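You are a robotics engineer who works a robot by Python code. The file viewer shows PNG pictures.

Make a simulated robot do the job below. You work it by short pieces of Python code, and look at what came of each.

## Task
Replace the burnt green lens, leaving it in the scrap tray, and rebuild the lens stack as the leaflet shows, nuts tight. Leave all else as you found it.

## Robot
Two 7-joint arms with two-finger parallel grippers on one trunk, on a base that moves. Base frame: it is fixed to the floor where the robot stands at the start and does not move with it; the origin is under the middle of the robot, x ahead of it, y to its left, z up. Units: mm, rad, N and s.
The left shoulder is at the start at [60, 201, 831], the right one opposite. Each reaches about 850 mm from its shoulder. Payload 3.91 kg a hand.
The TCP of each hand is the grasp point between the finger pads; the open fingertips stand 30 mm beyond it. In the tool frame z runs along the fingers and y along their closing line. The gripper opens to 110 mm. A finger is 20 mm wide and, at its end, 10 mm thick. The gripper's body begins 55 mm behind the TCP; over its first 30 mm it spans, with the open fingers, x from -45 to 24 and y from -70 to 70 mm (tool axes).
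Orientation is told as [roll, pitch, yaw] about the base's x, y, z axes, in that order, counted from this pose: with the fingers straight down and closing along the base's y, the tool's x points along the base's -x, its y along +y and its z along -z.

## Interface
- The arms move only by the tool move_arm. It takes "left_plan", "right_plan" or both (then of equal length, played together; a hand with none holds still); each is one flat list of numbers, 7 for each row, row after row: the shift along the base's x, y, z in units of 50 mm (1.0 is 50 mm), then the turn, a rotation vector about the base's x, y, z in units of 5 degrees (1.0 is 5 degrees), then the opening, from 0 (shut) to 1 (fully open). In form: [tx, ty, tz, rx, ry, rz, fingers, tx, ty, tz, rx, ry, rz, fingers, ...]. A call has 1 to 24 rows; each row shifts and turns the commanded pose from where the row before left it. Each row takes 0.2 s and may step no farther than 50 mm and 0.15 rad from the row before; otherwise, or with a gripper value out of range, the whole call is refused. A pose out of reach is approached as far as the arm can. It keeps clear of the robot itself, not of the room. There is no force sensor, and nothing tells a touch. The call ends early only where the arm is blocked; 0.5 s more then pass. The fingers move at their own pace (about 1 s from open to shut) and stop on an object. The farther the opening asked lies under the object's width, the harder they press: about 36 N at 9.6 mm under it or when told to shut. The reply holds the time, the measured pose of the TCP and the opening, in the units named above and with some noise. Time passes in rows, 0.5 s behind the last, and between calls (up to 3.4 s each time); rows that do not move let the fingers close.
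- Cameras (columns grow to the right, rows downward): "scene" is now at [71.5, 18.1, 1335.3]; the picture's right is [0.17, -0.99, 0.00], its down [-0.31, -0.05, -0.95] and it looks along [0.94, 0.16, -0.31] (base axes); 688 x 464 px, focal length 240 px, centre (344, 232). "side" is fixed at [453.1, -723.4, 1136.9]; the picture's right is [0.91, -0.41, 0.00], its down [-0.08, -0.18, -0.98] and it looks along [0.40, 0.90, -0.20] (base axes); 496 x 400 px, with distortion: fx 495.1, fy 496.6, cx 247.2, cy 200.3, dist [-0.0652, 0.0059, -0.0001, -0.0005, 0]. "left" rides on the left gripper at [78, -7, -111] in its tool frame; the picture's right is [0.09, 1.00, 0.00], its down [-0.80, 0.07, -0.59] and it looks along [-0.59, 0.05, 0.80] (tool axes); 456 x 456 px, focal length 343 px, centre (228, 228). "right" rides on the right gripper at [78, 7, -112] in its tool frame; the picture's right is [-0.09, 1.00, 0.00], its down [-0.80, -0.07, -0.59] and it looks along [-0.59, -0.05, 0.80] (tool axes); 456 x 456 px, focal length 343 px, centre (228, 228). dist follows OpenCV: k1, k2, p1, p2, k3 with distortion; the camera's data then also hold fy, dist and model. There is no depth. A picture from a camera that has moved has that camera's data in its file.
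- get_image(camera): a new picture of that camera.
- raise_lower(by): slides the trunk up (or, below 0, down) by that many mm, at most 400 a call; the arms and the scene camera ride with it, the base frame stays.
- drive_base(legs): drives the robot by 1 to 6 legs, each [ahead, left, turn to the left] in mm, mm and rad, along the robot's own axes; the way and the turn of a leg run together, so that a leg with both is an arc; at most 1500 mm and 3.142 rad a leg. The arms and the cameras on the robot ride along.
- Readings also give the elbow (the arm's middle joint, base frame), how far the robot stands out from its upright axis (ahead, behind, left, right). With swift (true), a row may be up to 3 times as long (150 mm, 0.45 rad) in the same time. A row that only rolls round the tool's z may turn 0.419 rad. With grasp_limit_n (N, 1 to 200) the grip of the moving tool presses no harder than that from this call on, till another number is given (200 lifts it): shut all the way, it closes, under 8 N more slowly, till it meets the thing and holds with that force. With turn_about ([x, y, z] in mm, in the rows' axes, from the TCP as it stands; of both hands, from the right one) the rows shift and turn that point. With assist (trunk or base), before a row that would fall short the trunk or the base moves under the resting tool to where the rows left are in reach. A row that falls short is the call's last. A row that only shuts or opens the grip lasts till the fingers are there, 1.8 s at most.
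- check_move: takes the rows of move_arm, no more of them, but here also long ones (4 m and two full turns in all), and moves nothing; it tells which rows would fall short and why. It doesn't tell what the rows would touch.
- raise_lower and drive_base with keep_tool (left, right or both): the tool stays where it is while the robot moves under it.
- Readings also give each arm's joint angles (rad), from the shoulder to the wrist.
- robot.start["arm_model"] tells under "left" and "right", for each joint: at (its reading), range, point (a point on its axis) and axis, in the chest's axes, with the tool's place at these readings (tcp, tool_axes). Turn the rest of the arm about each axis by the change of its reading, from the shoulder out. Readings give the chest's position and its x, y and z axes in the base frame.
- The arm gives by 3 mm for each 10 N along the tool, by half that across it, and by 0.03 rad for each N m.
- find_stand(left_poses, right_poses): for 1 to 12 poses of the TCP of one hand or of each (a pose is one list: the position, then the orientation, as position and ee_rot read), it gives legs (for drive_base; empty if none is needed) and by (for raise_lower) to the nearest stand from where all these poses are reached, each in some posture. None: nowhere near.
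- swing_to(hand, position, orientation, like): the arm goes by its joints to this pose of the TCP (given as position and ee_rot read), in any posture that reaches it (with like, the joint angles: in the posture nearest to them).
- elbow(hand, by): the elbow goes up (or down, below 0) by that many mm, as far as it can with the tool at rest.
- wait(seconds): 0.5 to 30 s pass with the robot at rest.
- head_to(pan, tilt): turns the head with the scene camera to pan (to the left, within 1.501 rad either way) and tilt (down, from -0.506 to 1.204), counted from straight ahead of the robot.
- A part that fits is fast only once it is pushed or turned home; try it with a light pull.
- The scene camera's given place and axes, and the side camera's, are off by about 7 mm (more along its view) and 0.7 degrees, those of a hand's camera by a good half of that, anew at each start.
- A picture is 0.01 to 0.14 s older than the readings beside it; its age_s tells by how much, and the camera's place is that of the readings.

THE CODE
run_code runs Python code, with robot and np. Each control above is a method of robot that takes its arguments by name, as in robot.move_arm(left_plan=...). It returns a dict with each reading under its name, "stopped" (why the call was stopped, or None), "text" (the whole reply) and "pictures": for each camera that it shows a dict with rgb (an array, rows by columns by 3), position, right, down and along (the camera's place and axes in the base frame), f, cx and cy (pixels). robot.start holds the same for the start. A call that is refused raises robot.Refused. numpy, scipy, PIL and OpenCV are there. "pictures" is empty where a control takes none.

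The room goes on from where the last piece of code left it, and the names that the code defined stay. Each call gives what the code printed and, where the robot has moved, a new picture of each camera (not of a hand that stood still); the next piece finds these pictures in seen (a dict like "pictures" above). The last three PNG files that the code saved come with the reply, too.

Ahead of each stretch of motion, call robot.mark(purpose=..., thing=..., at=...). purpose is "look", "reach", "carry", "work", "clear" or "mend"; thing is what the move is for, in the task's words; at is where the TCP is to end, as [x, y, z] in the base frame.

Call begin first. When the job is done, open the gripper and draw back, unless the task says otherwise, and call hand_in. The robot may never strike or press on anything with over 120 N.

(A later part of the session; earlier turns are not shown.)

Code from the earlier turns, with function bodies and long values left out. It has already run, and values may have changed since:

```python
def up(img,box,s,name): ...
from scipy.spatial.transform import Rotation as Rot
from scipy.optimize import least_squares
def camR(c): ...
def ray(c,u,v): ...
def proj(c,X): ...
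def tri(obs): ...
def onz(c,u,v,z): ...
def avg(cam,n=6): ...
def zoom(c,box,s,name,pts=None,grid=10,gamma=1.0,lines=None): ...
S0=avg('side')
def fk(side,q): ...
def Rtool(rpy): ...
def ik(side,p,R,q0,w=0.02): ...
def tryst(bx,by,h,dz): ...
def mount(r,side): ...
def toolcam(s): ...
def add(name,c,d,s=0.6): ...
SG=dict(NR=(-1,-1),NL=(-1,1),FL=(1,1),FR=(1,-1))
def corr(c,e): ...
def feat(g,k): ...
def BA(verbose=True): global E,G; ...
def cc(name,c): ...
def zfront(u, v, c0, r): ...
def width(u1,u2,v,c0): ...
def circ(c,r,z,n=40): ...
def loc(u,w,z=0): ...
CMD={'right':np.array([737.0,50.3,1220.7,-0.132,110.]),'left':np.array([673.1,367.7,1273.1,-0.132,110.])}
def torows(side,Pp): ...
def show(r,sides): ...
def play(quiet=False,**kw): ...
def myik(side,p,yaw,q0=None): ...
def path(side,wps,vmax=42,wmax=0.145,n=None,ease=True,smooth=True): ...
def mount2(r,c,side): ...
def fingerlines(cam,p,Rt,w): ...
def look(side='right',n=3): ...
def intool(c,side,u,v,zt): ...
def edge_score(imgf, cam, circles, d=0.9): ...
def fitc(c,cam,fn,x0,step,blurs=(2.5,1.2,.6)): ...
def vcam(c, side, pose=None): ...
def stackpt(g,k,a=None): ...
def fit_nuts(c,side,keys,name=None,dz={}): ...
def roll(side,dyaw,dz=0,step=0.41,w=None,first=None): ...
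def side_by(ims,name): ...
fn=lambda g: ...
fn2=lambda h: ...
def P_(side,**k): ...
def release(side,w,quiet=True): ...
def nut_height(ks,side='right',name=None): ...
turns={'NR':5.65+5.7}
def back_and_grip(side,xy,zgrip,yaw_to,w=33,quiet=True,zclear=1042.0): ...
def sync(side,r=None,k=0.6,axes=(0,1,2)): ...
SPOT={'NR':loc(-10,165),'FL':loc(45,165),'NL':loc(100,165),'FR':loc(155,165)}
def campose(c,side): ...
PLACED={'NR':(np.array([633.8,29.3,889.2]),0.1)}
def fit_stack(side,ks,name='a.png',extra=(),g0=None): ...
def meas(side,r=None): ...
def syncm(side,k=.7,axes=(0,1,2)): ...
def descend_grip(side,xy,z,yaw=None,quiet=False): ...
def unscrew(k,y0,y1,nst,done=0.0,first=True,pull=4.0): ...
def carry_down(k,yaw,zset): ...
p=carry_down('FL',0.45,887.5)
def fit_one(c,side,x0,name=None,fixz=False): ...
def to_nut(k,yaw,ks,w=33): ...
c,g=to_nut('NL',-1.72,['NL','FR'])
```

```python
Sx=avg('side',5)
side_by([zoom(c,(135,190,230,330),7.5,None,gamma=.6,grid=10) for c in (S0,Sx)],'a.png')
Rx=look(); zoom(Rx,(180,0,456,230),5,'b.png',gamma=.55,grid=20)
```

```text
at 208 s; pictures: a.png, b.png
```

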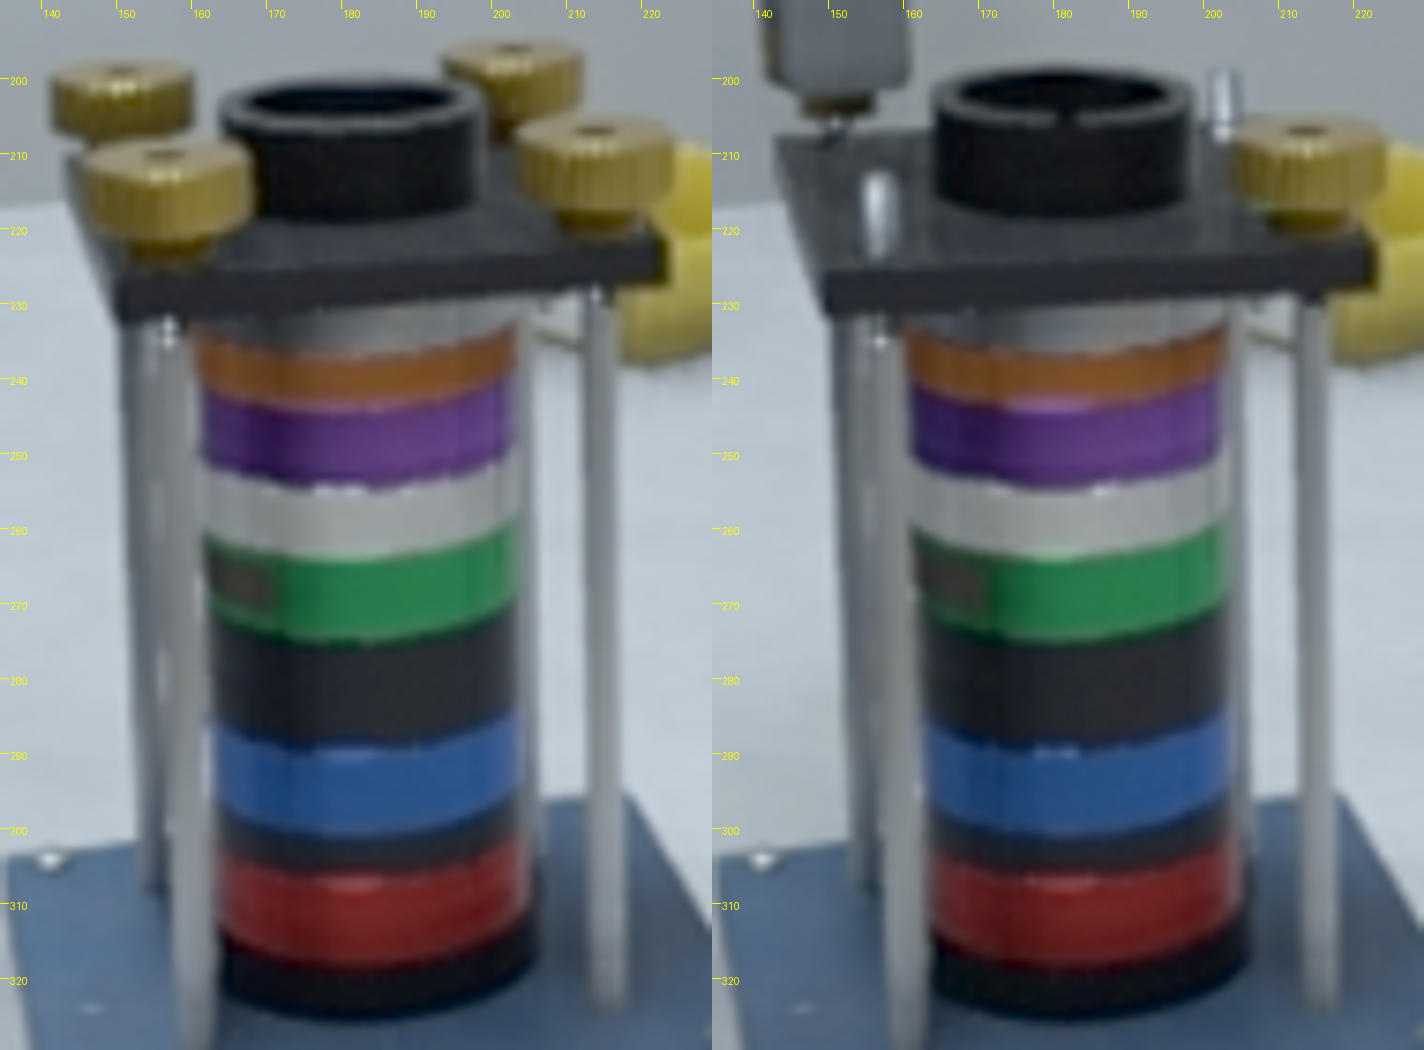

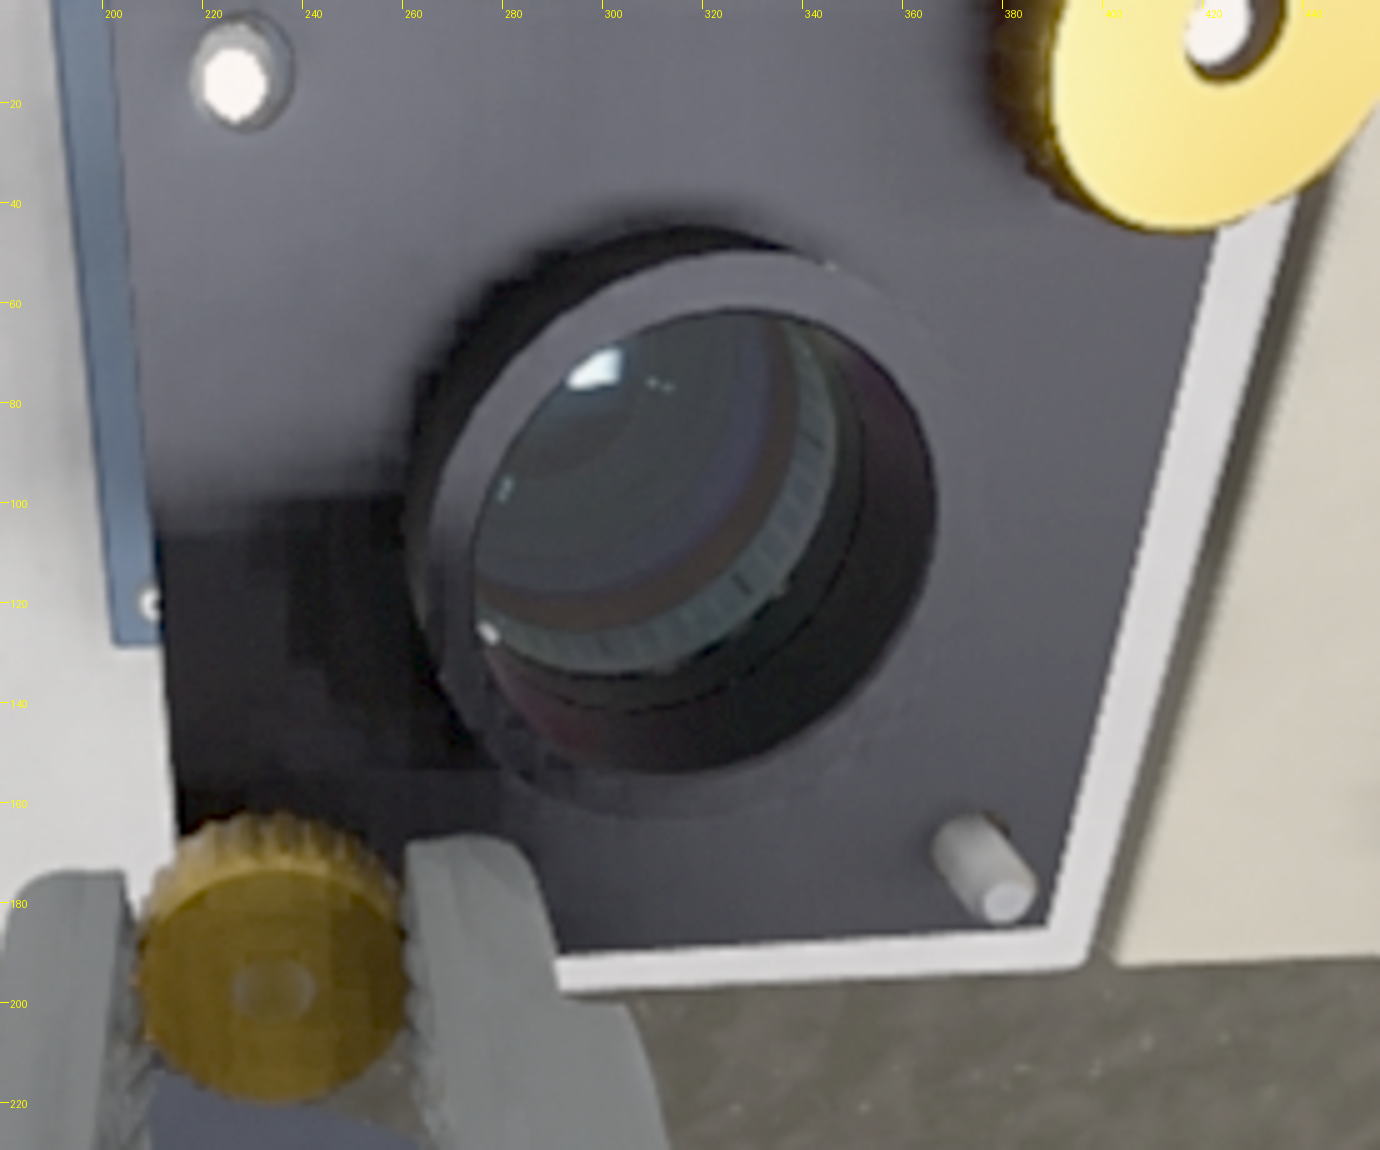

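```python
syncm('right')
p=carry_down('NL',0.45,887.8); PLACED['NL']=(p,0.45)
c,g=to_nut('FR',-1.72,['FR'])
```

```text
t=212.6 right pos [743.4  12.3 888.7] err [ 0.7 -1.1  0.9] tilt 0.003 -0.002 yaw 0.450 dyaw 0.003 w 23.2 q [-0.553, 0.742, -0.239, 1.731, -0.223, 0.82, -0.056] 
set at [744.2  11.8 888.4] 21
t=217.4 right pos [ 652.7 -176.4 1050.4] err [ 1.4 -1.3  0.4] tilt 0.001 0.003 yaw -1.620 dyaw 0.009 w 35.6 q [-0.766, 0.133, -0.757, 1.817, -0.272, 1.246, 1.583] 
fit [622.117, -135.453, 1014.358, -0.088] 1.72 {'NR': [585.5, -166.1], 'NL': [591.4, -98.8], 'FL': [658.8, -104.8], 'FR': [652.8, -172.1]} (array([ 652.6, -176.9, 1051.4]), [-0.003, 0.001, -1.612])
at 217 s; pictures: scene, right, side, a.png
```

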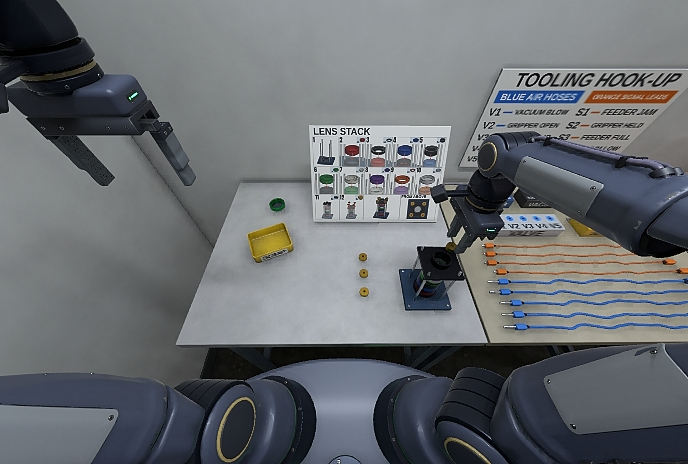

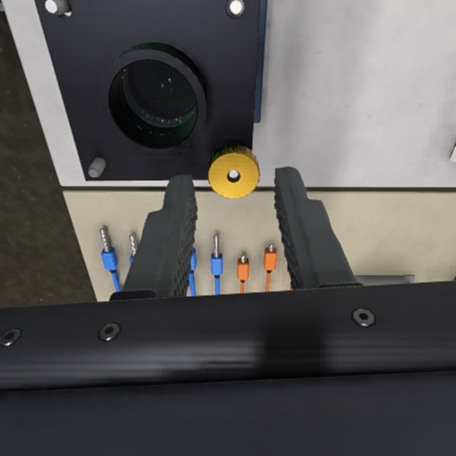

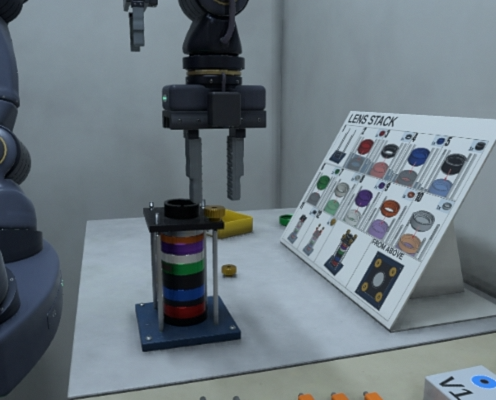

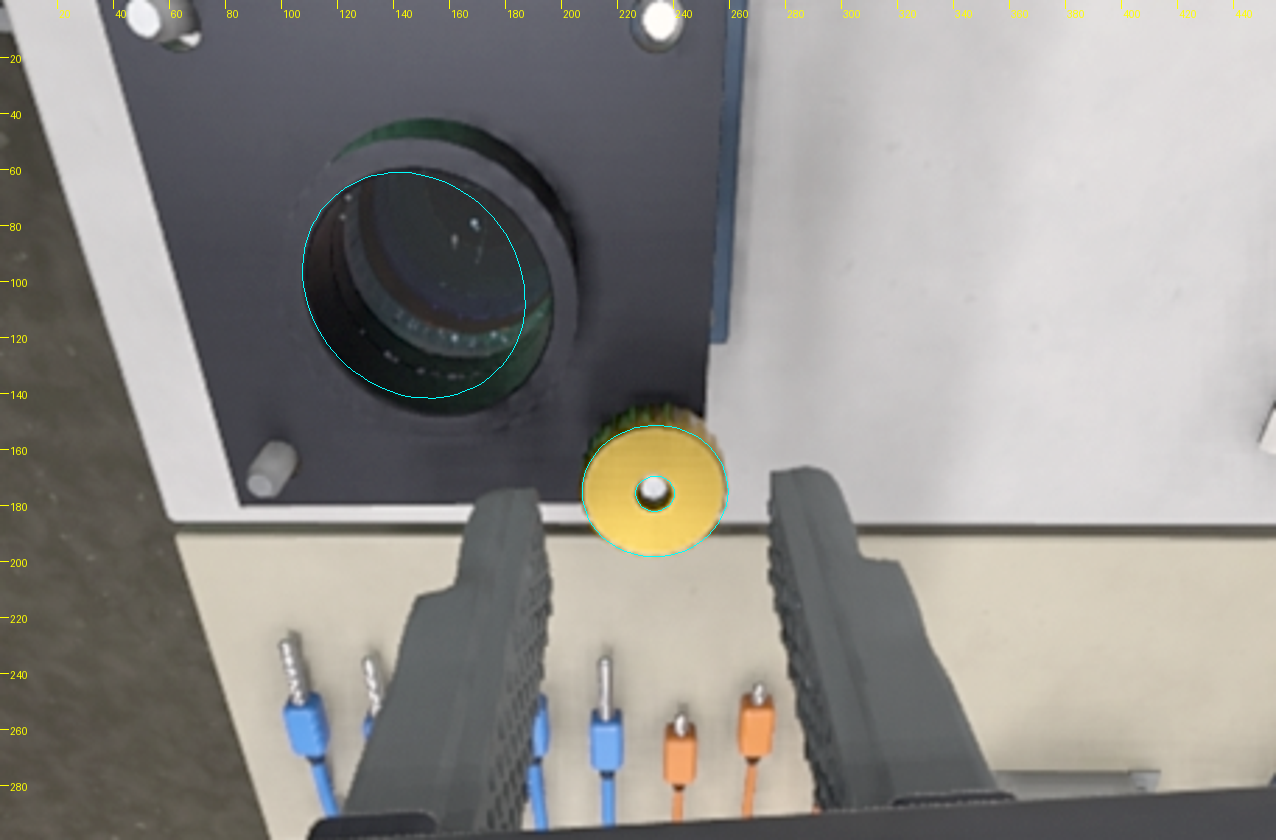

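```python
h,s=fit_one(c,'right',[652,-175,1010.0],fixz=True); print(h,s,CMD['right'])
assert np.linalg.norm(h[:2]-[652,-175])<3
r=descend_grip('right',h[:2],1032.3,-1.78)
robot.mark(purpose='work',thing='nut',at=[float(h[0]),float(h[1]),1041])
turns['FR'],rise=unscrew('FR',-1.78,2.86,6)
zoom(avg('side',3),(135,170,240,240),11,'b.png',gamma=.6,grid=5)
```

```text
[ 652.28 -174.34 1010.  ] 1.5355977268567997 [ 652.25 -176.18 1050.46   -1.62   35.  ]
t=219.2 right pos [ 652.3 -173.9 1031.4] err [ 0.   0.4 -0.9] tilt 0.002 0.002 yaw -1.780 dyaw 0.001 w 23.0 q [-0.764, 0.155, -0.773, 1.861, -0.26, 1.178, 1.745] 
FR t 222.2 turns 0.74 grip [ 652.2 -174.4 1032.2] end [ 653.  -174.4 1033.4] rise 1.2 cmd [ 652.3 -174.3 1032.9] q7 -2.829 w 22.7
FR t 229.6 turns 1.48 grip [ 652.2 -173.  1032.8] end [ 652.4 -173.9 1033.6] rise 0.8 cmd [ 652.3 -174.3 1033.7] q7 -2.824 w 23.8
FR t 237.6 turns 2.22 grip [ 652.4 -173.8 1035.8] end [ 653.  -174.6 1035.8] rise 0.1 cmd [ 652.3 -174.3 1036. ] q7 -2.82 w 22.9
FR t 245.5 turns 2.95 grip [ 652.4 -173.4 1036. ] end [ 652.6 -174.3 1037.8] rise 1.7 cmd [ 652.3 -174.3 1036.4] q7 -2.815 w 23.2
FR t 253.9 turns 3.69 grip [ 651.9 -173.7 1034.4] end [ 653.4 -174.6 1035.4] rise 1.0 cmd [ 652.3 -174.3 1035.5] q7 -2.808 w 23.7
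FR t 261.6 turns 4.43 grip [ 652.5 -174.2 1037. ] end [ 652.5 -174.4 1041.8] rise 4.9 cmd [ 652.3 -174.3 1041.5] q7 -2.817 w 22.8
at 262 s; pictures: scene, right, side, b.png
```

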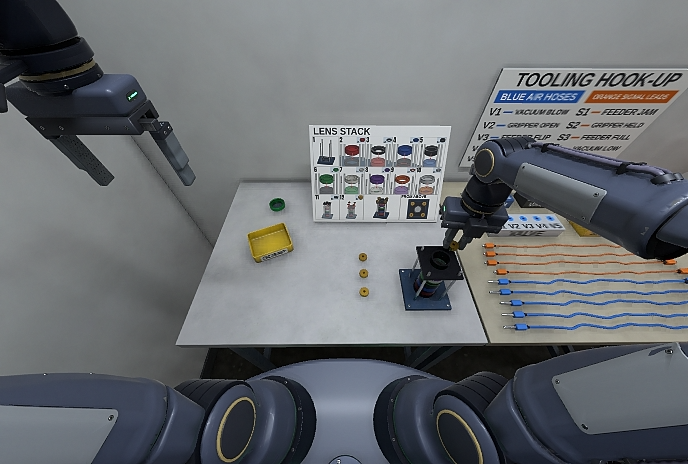

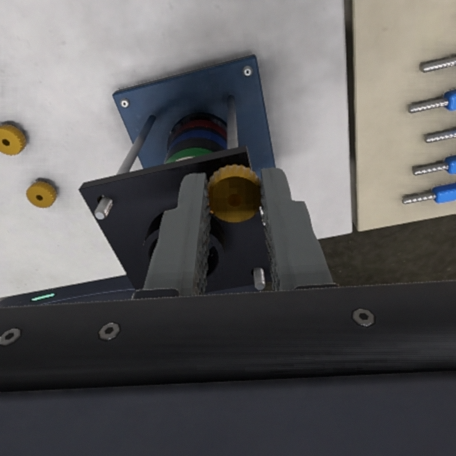

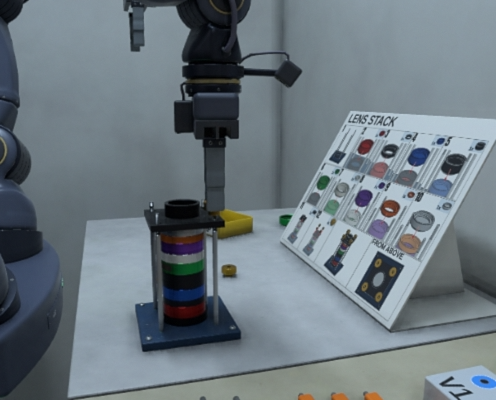

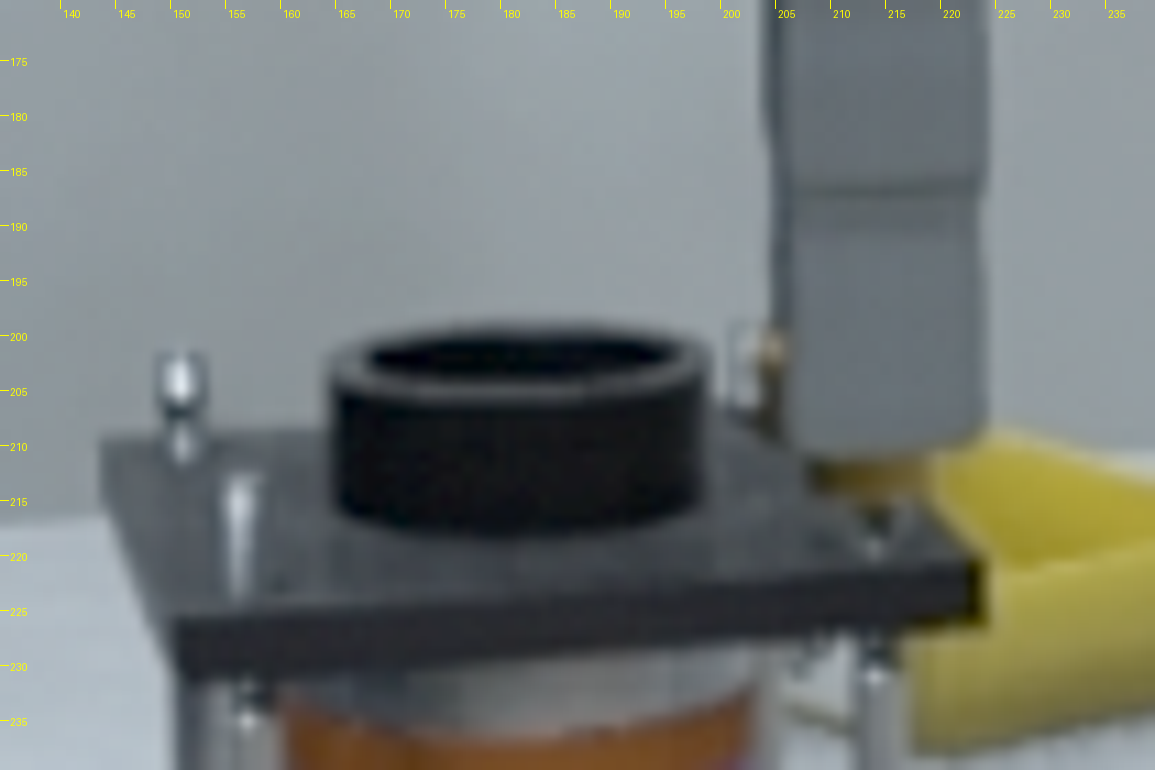

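```python
syncm('right')
p=carry_down('FR',0.45,887.8); PLACED['FR']=(p,0.45)
c=CMD['right'].copy()
robot.mark(purpose='clear',thing='nut',at=[float(c[0]),float(c[1]),930])
release('right',36); syncm('right',k=.5); c=CMD['right'].copy()
robot.mark(purpose='reach',thing='top plate',at=[float(G[0]),float(G[1]),1028.5])
m=c[:2]+(G[:2]-c[:2])*.3
r=play(right=path('right',[[c[0],c[1],930,0.4,36],[m[0],m[1],1050,0.1,54],[G[0]+4,G[1]+4,1064,G[2],54],[G[0],G[1],1052,G[2],54]])); syncm('right')
Rp=look(); zoom(Rp,(60,60,420,300),3.6,'a.png',gamma=.55,grid=20)
```

```text
t=266.5 right pos [795.4   6.6 888.7] err [-1.9  0.3  0.9] tilt -0.002 -0.001 yaw 0.450 dyaw -0.001 w 22.8 q [-0.668, 0.888, -0.501, 1.522, 0.063, 0.906, -0.307] 
set at [796.2   6.9 888.4] 20
t=270.4 right pos [ 620.7 -137.8 1051.4] err [-1.5 -0.6 -0.6] tilt -0.002 0.000 yaw -0.130 dyaw -0.002 w 54.0 q [-1.044, 0.033, -0.862, 1.941, -0.335, 1.262, 0.298]
at 270 s; pictures: scene, right, side, a.png
```

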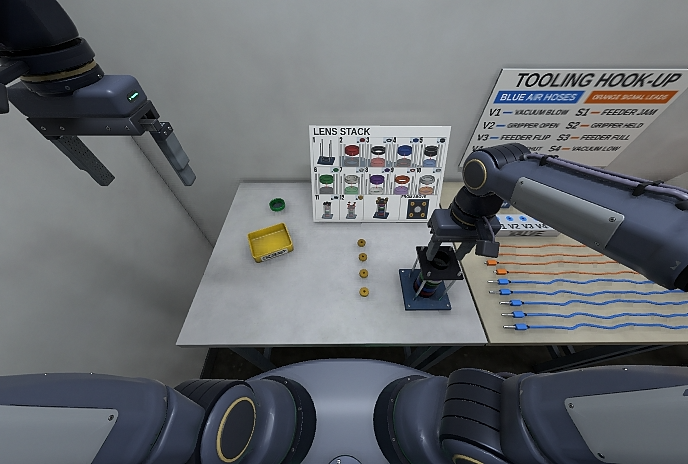

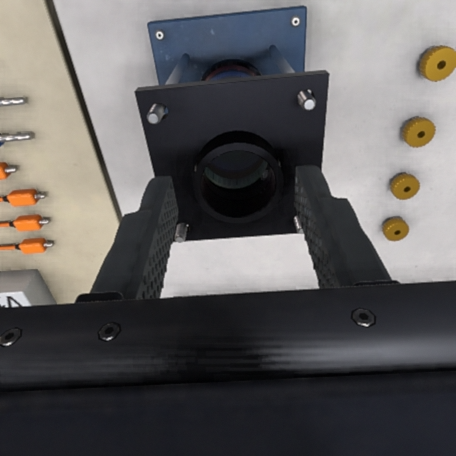

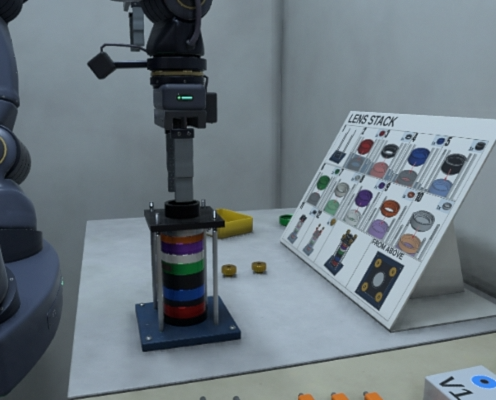

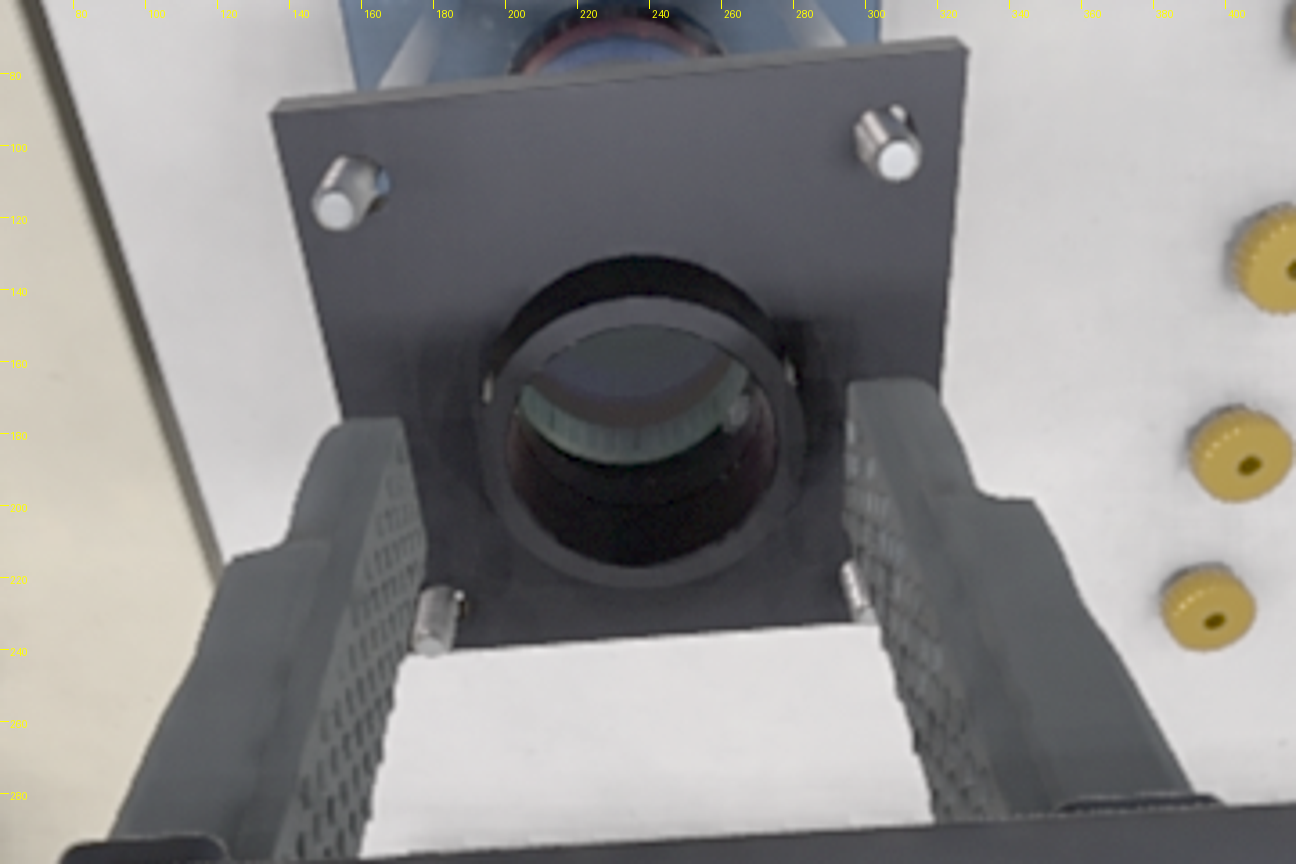

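```python
cam=vcam(Rp,'right'); print(CMD['right'])
def pnp_rods(cam,obs,g0=None):
    f=lambda g:np.concatenate([proj(cam,np.r_[stackpt(g,k),g[2]])[0]-uv for k,uv in obs.items()])
    s=least_squares(f,g0 if g0 is not None else [G[0],G[1],1006.5,G[2]]); return s.x,s.fun
g,e=pnp_rods(cam,dict(NR=(152.3,117.8),NL=(308.5,103.7),FR=(179.5,237.5))); print('rods',g.round(3).tolist(),e)
fn=lambda h:[(circ(h[:2],h[3],g[2]+3.8,80),1),(circ(h[:2],h[2],g[2]+3.8,80),1)]
h,s=fitc(Rp,cam,fn,[G[0],G[1],17.5,21],[1.5,1.5,.7,.7]); print('tube',h,s)
for uv in [(135,91),(328.5,73.5)]: print(onz(cam,*uv,g[2]-11.2))
zoom(Rp,(120,60,350,260),5.5,'a.png',gamma=.55,grid=20,lines=[proj(cam,X) for X,w in fn(h)]+[proj(cam,circ(stackpt(g,k),4,g[2]-11.2)) for k in SG])
```

```text
[ 621.61 -137.51 1050.99   -0.13   54.  ]
rods [624.16, -136.839, 1006.066, -0.127] [ 0.94 -0.53 -0.66 -0.34 -0.33  1.11]
tube [ 623.39 -136.12   20.09   20.09] 0.9661606536107149
[ 576.28 -173.2   994.87]
[587.58 -87.18 994.87]
at 270 s; pictures: a.png
```

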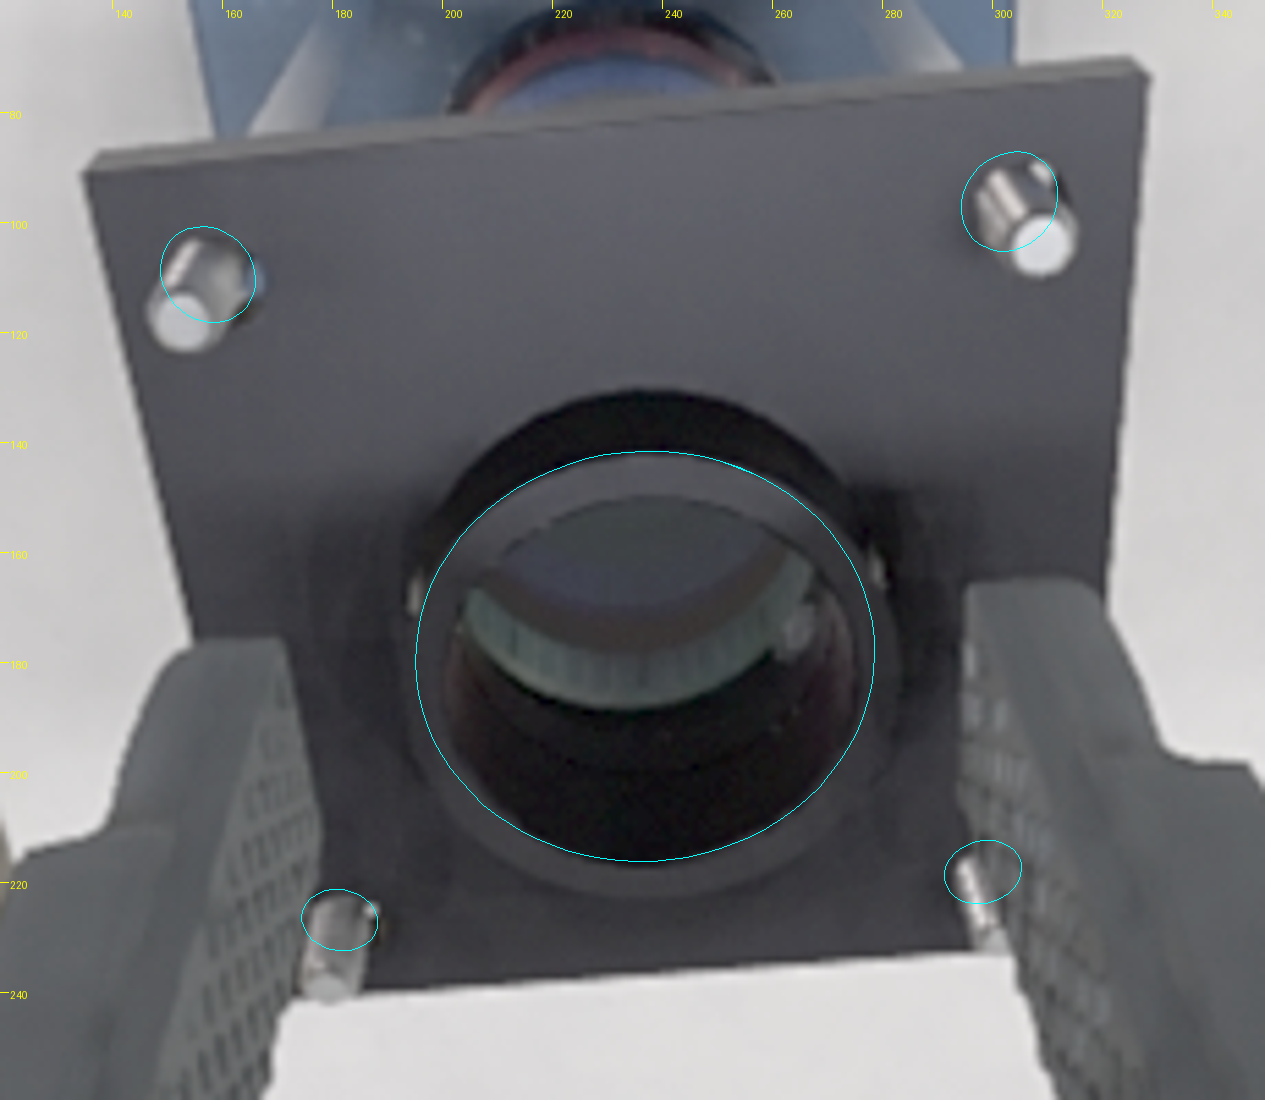

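```python
r=descend_grip('right',[624.3,-136.7],1028.5,-0.128)
Rp1=look(); PG=meas('right'); print('grip at',PG)
assert 38<r['right_width']<46
robot.mark(purpose='carry',thing='top plate',at=[624,-137,1062])
r=play(right=[P_('right',dz=d) for d in (3,9,17,26,34)])
Rp2=look(); Sp=avg('side',4)
side_by([zoom(c,(100,60,380,300),2.6,None,gamma=.55,grid=20) for c in (Rp1,Rp2)],'a.png')
zoom(Sp,(135,160,240,280),9,'b.png',gamma=.55)
```

```text
t=272.4 right pos [ 623.7 -135.7 1028.9] err [-0.6  1.   0.4] tilt -0.003 0.001 yaw -0.128 dyaw -0.004 w 43.1 q [-1.007, 0.084, -0.873, 1.979, -0.307, 1.175, 0.265] 
grip at [ 624.2 -135.7 1028.7]
t=273.8 right pos [ 623.  -135.5 1064.2] err [-1.3  1.2  1.7] tilt -0.003 0.001 yaw -0.128 dyaw -0.002 w 43.1 q [-1.042, 0.031, -0.836, 1.902, -0.332, 1.307, 0.305]
at 274 s; pictures: scene, right, side, a.png, b.png
```

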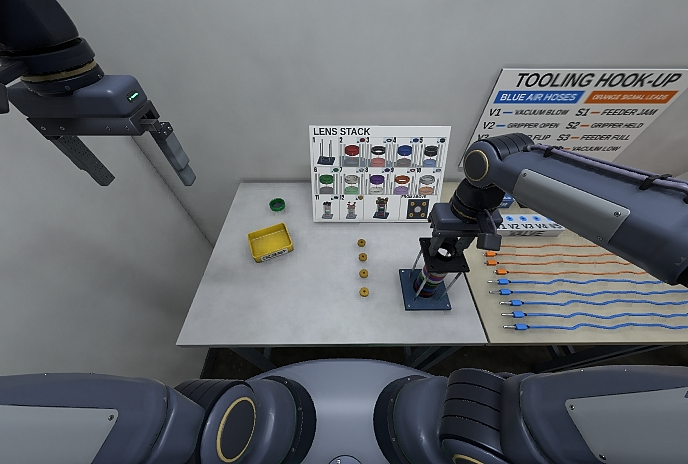

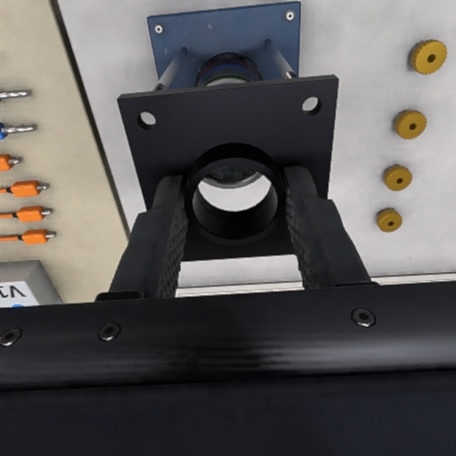

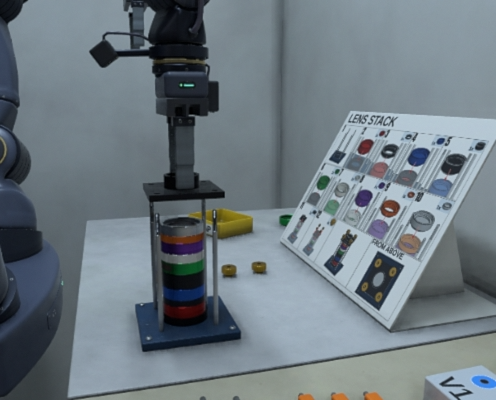

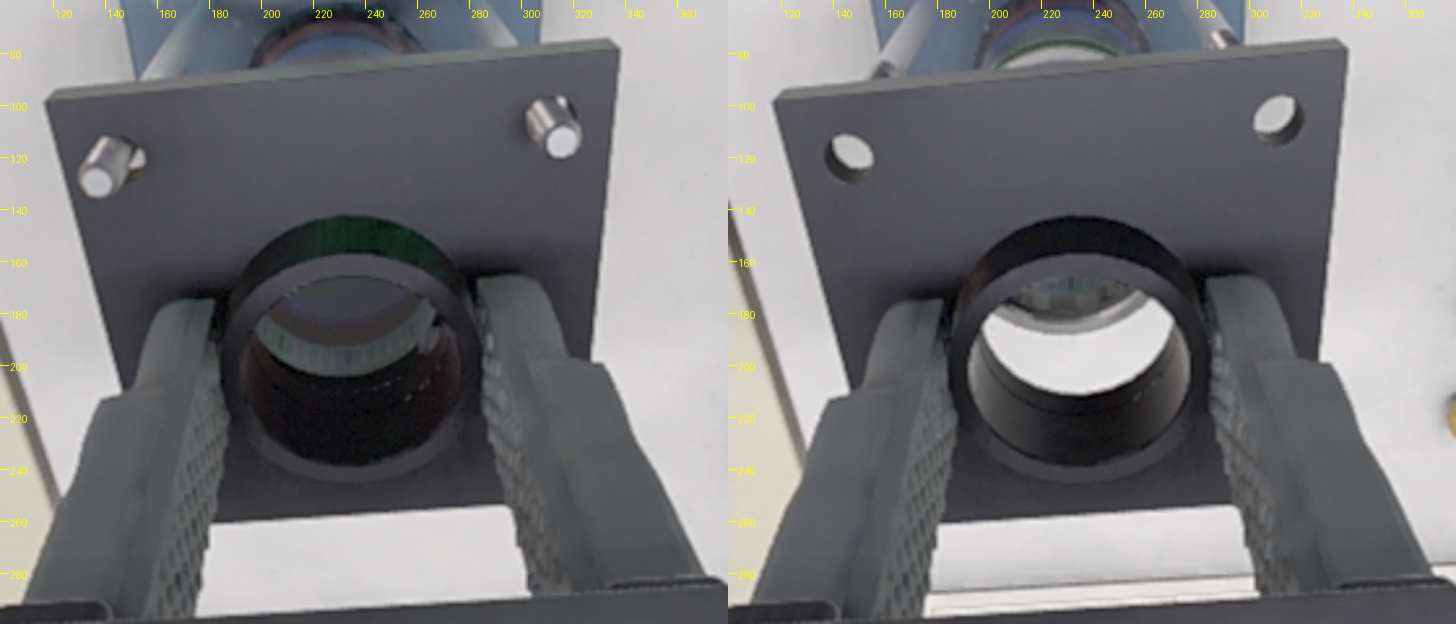

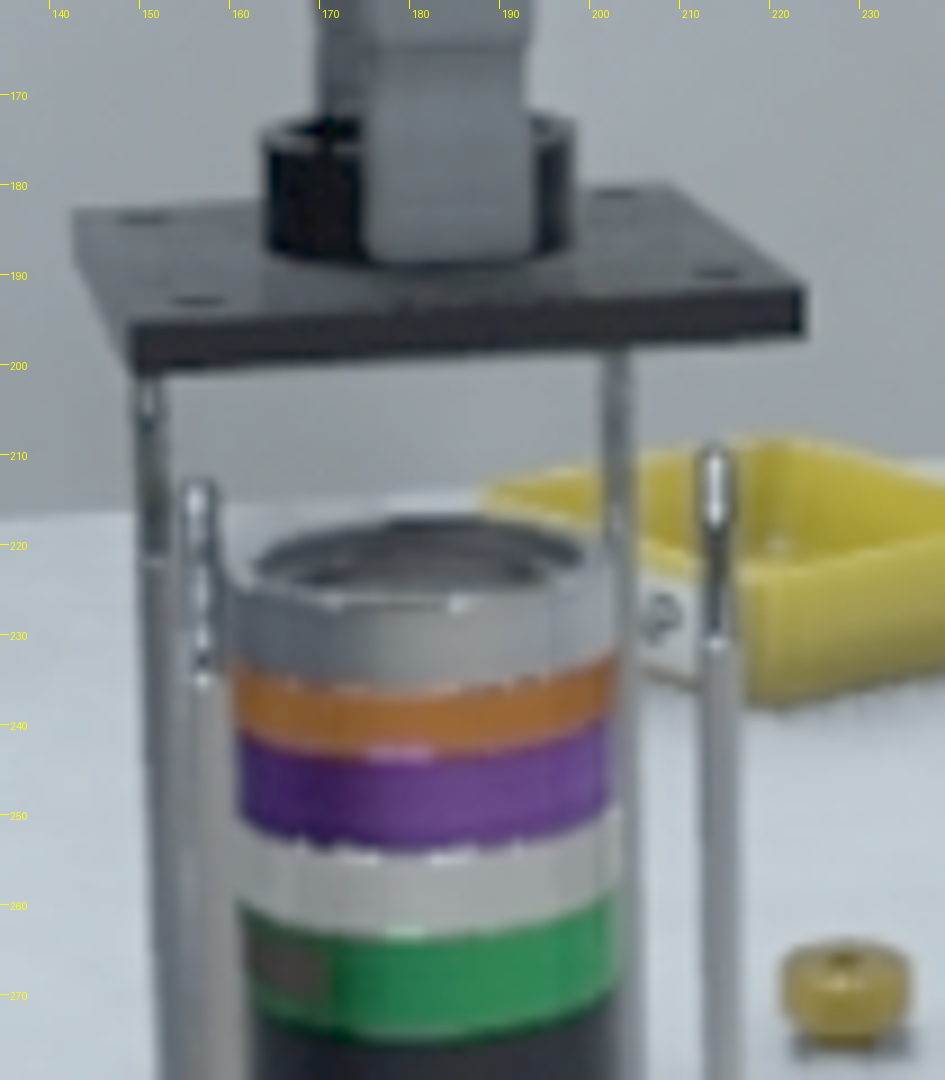

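```python
syncm('right'); s=loc(40,265); c=CMD['right'].copy(); m=loc(25,150)
robot.mark(purpose='carry',thing='top plate',at=[float(s[0]),float(s[1]),889])
Pp=path('right',[[m[0],m[1],1055,c[3],0],[s[0],s[1],965,c[3],0],[s[0],s[1],897,c[3],0]])
Pp=np.vstack([Pp,[s[0],s[1],891,c[3],0],[s[0],s[1],888.5,c[3],0]])
print(robot.check_move(right_plan=torows('right',Pp))['text'])
r=play(right=Pp); PLATE=meas('right'); print(PLATE)
zoom(avg('side',3),(130,200,270,300),8,'b.png',gamma=.7)
```

```text
every row is in reach
t=276.6 right pos [698.5 120.  891.2] err [ 2.3 -0.4  2.7] tilt -0.002 0.001 yaw -0.128 dyaw -0.004 w 43.1 q [-1.033, 0.878, -0.532, 1.747, 0.166, 0.815, 0.503] 
[698.05 120.   890.3 ]
at 277 s; pictures: scene, right, side, b.png
```

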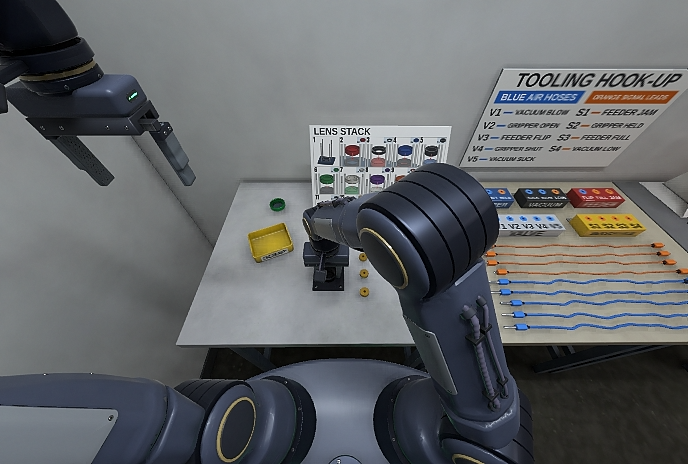

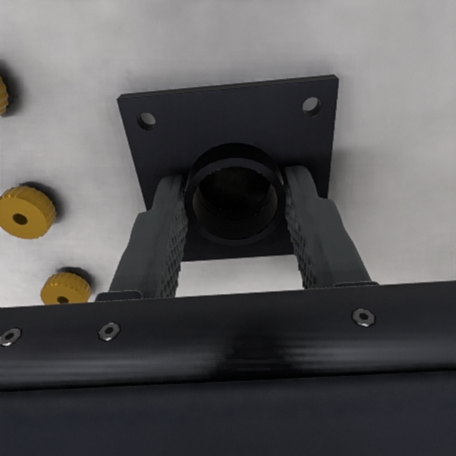

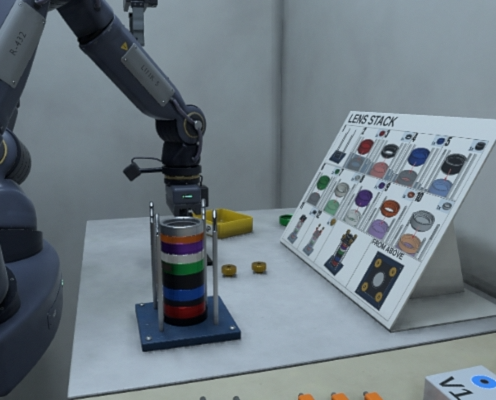

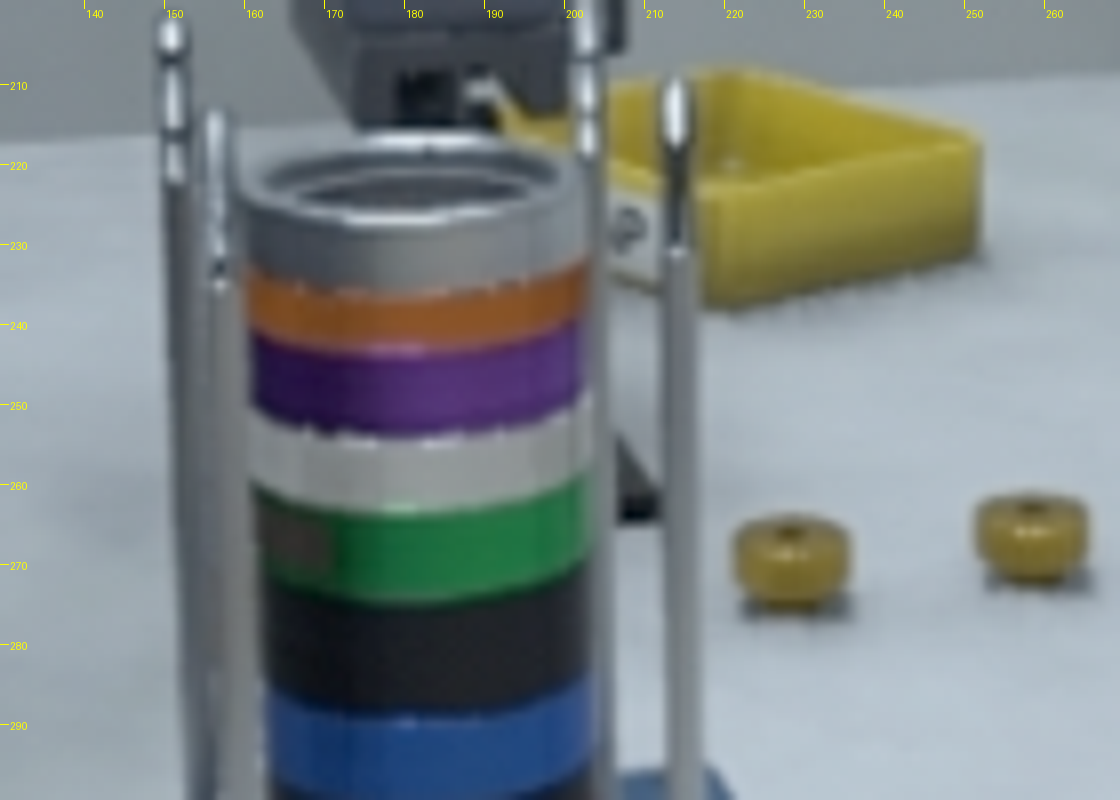

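```python
c=CMD['right'].copy()
robot.mark(purpose='clear',thing='top plate',at=[float(c[0]),float(c[1]),930])
release('right',56); syncm('right',k=.7); c=CMD['right'].copy()
Rpl=look()
robot.mark(purpose='reach',thing='white, purple, orange and grey rings',at=[623,-136.5,973])
m=c[:2]+(G[:2]-c[:2])*.3
r=play(right=path('right',[[c[0],c[1],925,c[3],56],[m[0],m[1],1040,c[3],68],[624,-132,1056,c[3],68],[623.3,-136.5,1036,c[3],68]])); syncm('right')
Rs=look(n=4); zoom(Rs,(80,20,400,280),4.2,'a.png',gamma=.7,grid=20)
```

```text
t=281.5 right pos [ 624.  -136.1 1036.4] err [0.7 0.4 0.4] tilt -0.003 0.001 yaw -0.128 dyaw -0.002 w 68.6 q [-1.004, 0.07, -0.853, 1.965, -0.316, 1.203, 0.276]
at 281 s; pictures: scene, right, side, a.png
```

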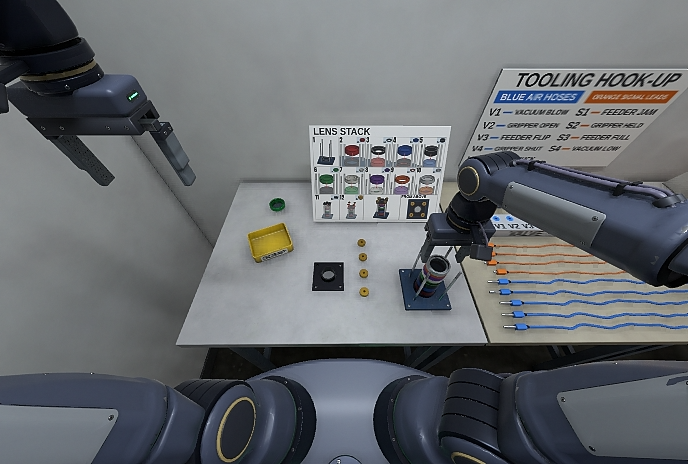

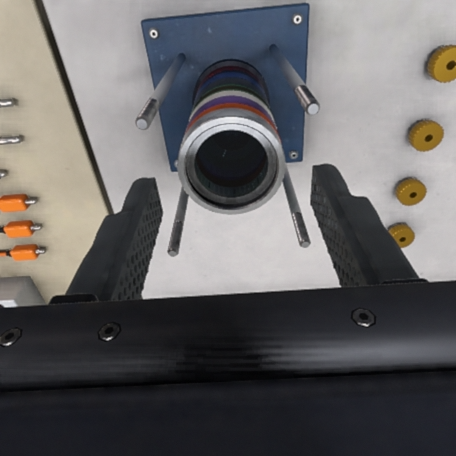

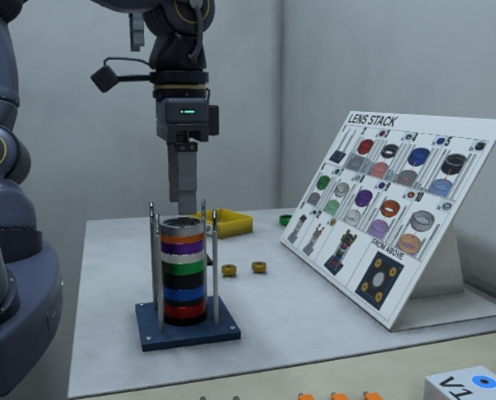

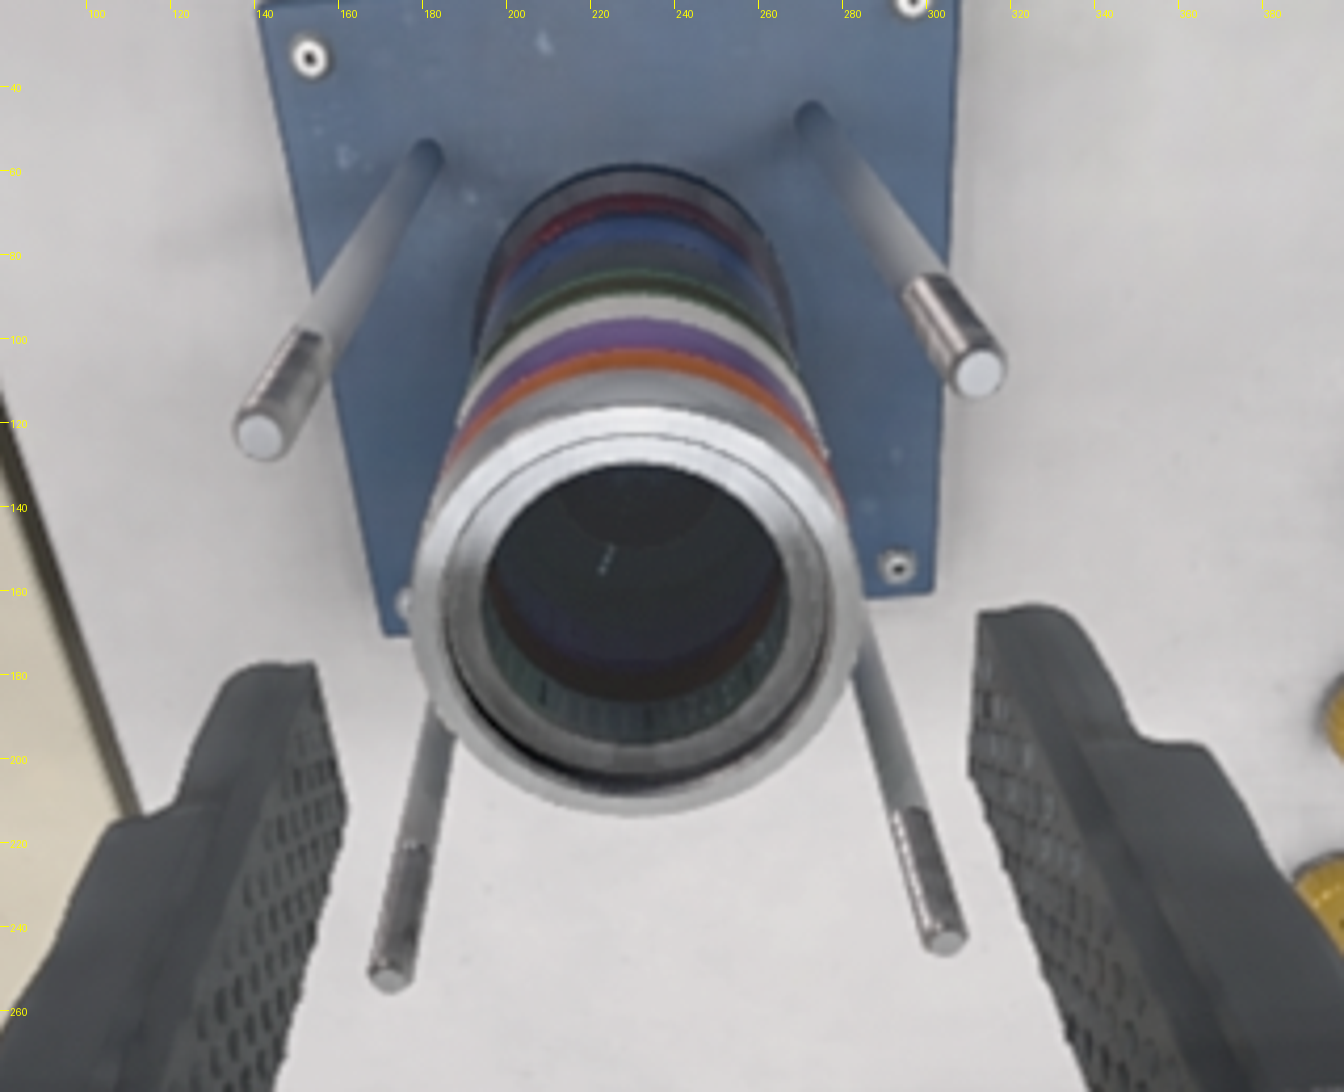

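```python
cam=vcam(Rs,'right'); print(CMD['right'])
RODS=dict(NR=(141.3,123.7),NL=(312.7,108.2),FR=(172.3,251.8),FL=(304.3,243))
g,e=pnp_rods(cam,RODS); print('rods',g.round(3).tolist(),e)
def pnp6(cam,obs,a=33.8,zr=1006.3,b=51.2,zs=861.7,prior=True):
    # pose of the stack in the commanded frame: centre xy, dz, yaw, tilt x, tilt y (about the rod tips' centre)
    def pts(x):
        R=Rot.from_rotvec([x[4],x[5],0]).as_matrix()@Rot.from_euler('z',x[3]).as_matrix(); o=np.array([x[0],x[1],zr+x[2]])
        return R,o
    def f(x):
        R,o=pts(x); out=[]
        for k,uv in obs.items():
            sx,sy=SG[k[1:]]; h,z=(a,zr) if k[0]=='r' else (b,zs)
            out+=list(proj(cam,o+R@[sx*h,sy*h,z-zr])[0]-uv)
        return np.r_[out,x[4:]/.004*(.5 if prior else 0)]
    s=least_squares(f,[G[0],G[1],0,G[2],0,0],x_scale=[1,1,1,.01,.01,.01]); R,o=pts(s.x)
    return s.x,s.fun,(lambda z:o+R@[0,0,z-zr])
ob={'r'+k:v for k,v in RODS.items()}; ob.update(sNR=(153.2,33.3),sFL=(293.3,154.5),sNL=(296.5,19.5))
x,e,ax=pnp6(cam,ob); print(x.round(4).tolist(),e.round(1)); print(ax(988),ax(940))
fn=lambda h:[(circ(h[:2],h[2],g[2]-18,100),1)]
h,s=fitc(Rs,cam,fn,[g[0],g[1],26],[1,1,.7]); print('grey outer',h,s)
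fn3=lambda h:[(circ(h[:2],h[2],g[2]-21,100),1)]
h3,s=fitc(Rs,cam,fn3,[g[0],g[1],18.2],[1,1,.7]); print('bore',h3,s)
L=[proj(cam,X) for X,w in fn(h)+fn3(h3)]+[proj(cam,circ(h[:2],22.5,g[2]-18,100))]+[proj(cam,circ(h[:2],h[2],z,100)[35:66]) for z in (973.8,964.8,951.8,940.2,925.7)]
zoom(Rs,(150,50,320,230),6.5,'a.png',gamma=.7,grid=20,lines=L)
```

```text
[ 623.93 -136.57 1036.07   -0.13   68.  ]
rods [623.695, -137.0, 1006.216, -0.126] [ 0.61 -0.61 -0.66 -0.16 -0.04  0.76  0.12  0.23]
[623.7953, -137.0143, -0.2646, -0.1261, 0.0032, 0.0] [ 0.8 -0.6 -0.7  0.   0.1  0.6  0.1  0.3 -0.3  0.1 -0.2  0.4  0.2 -0.6  0.4  0. ]
[ 623.79 -136.96  987.74] [ 623.79 -136.81  939.74]
grey outer [ 622.17 -135.06   24.82] 0.7201302153995832
bore [ 620.94 -139.78   20.66] 0.7048763301705773
at 281 s; pictures: a.png
```

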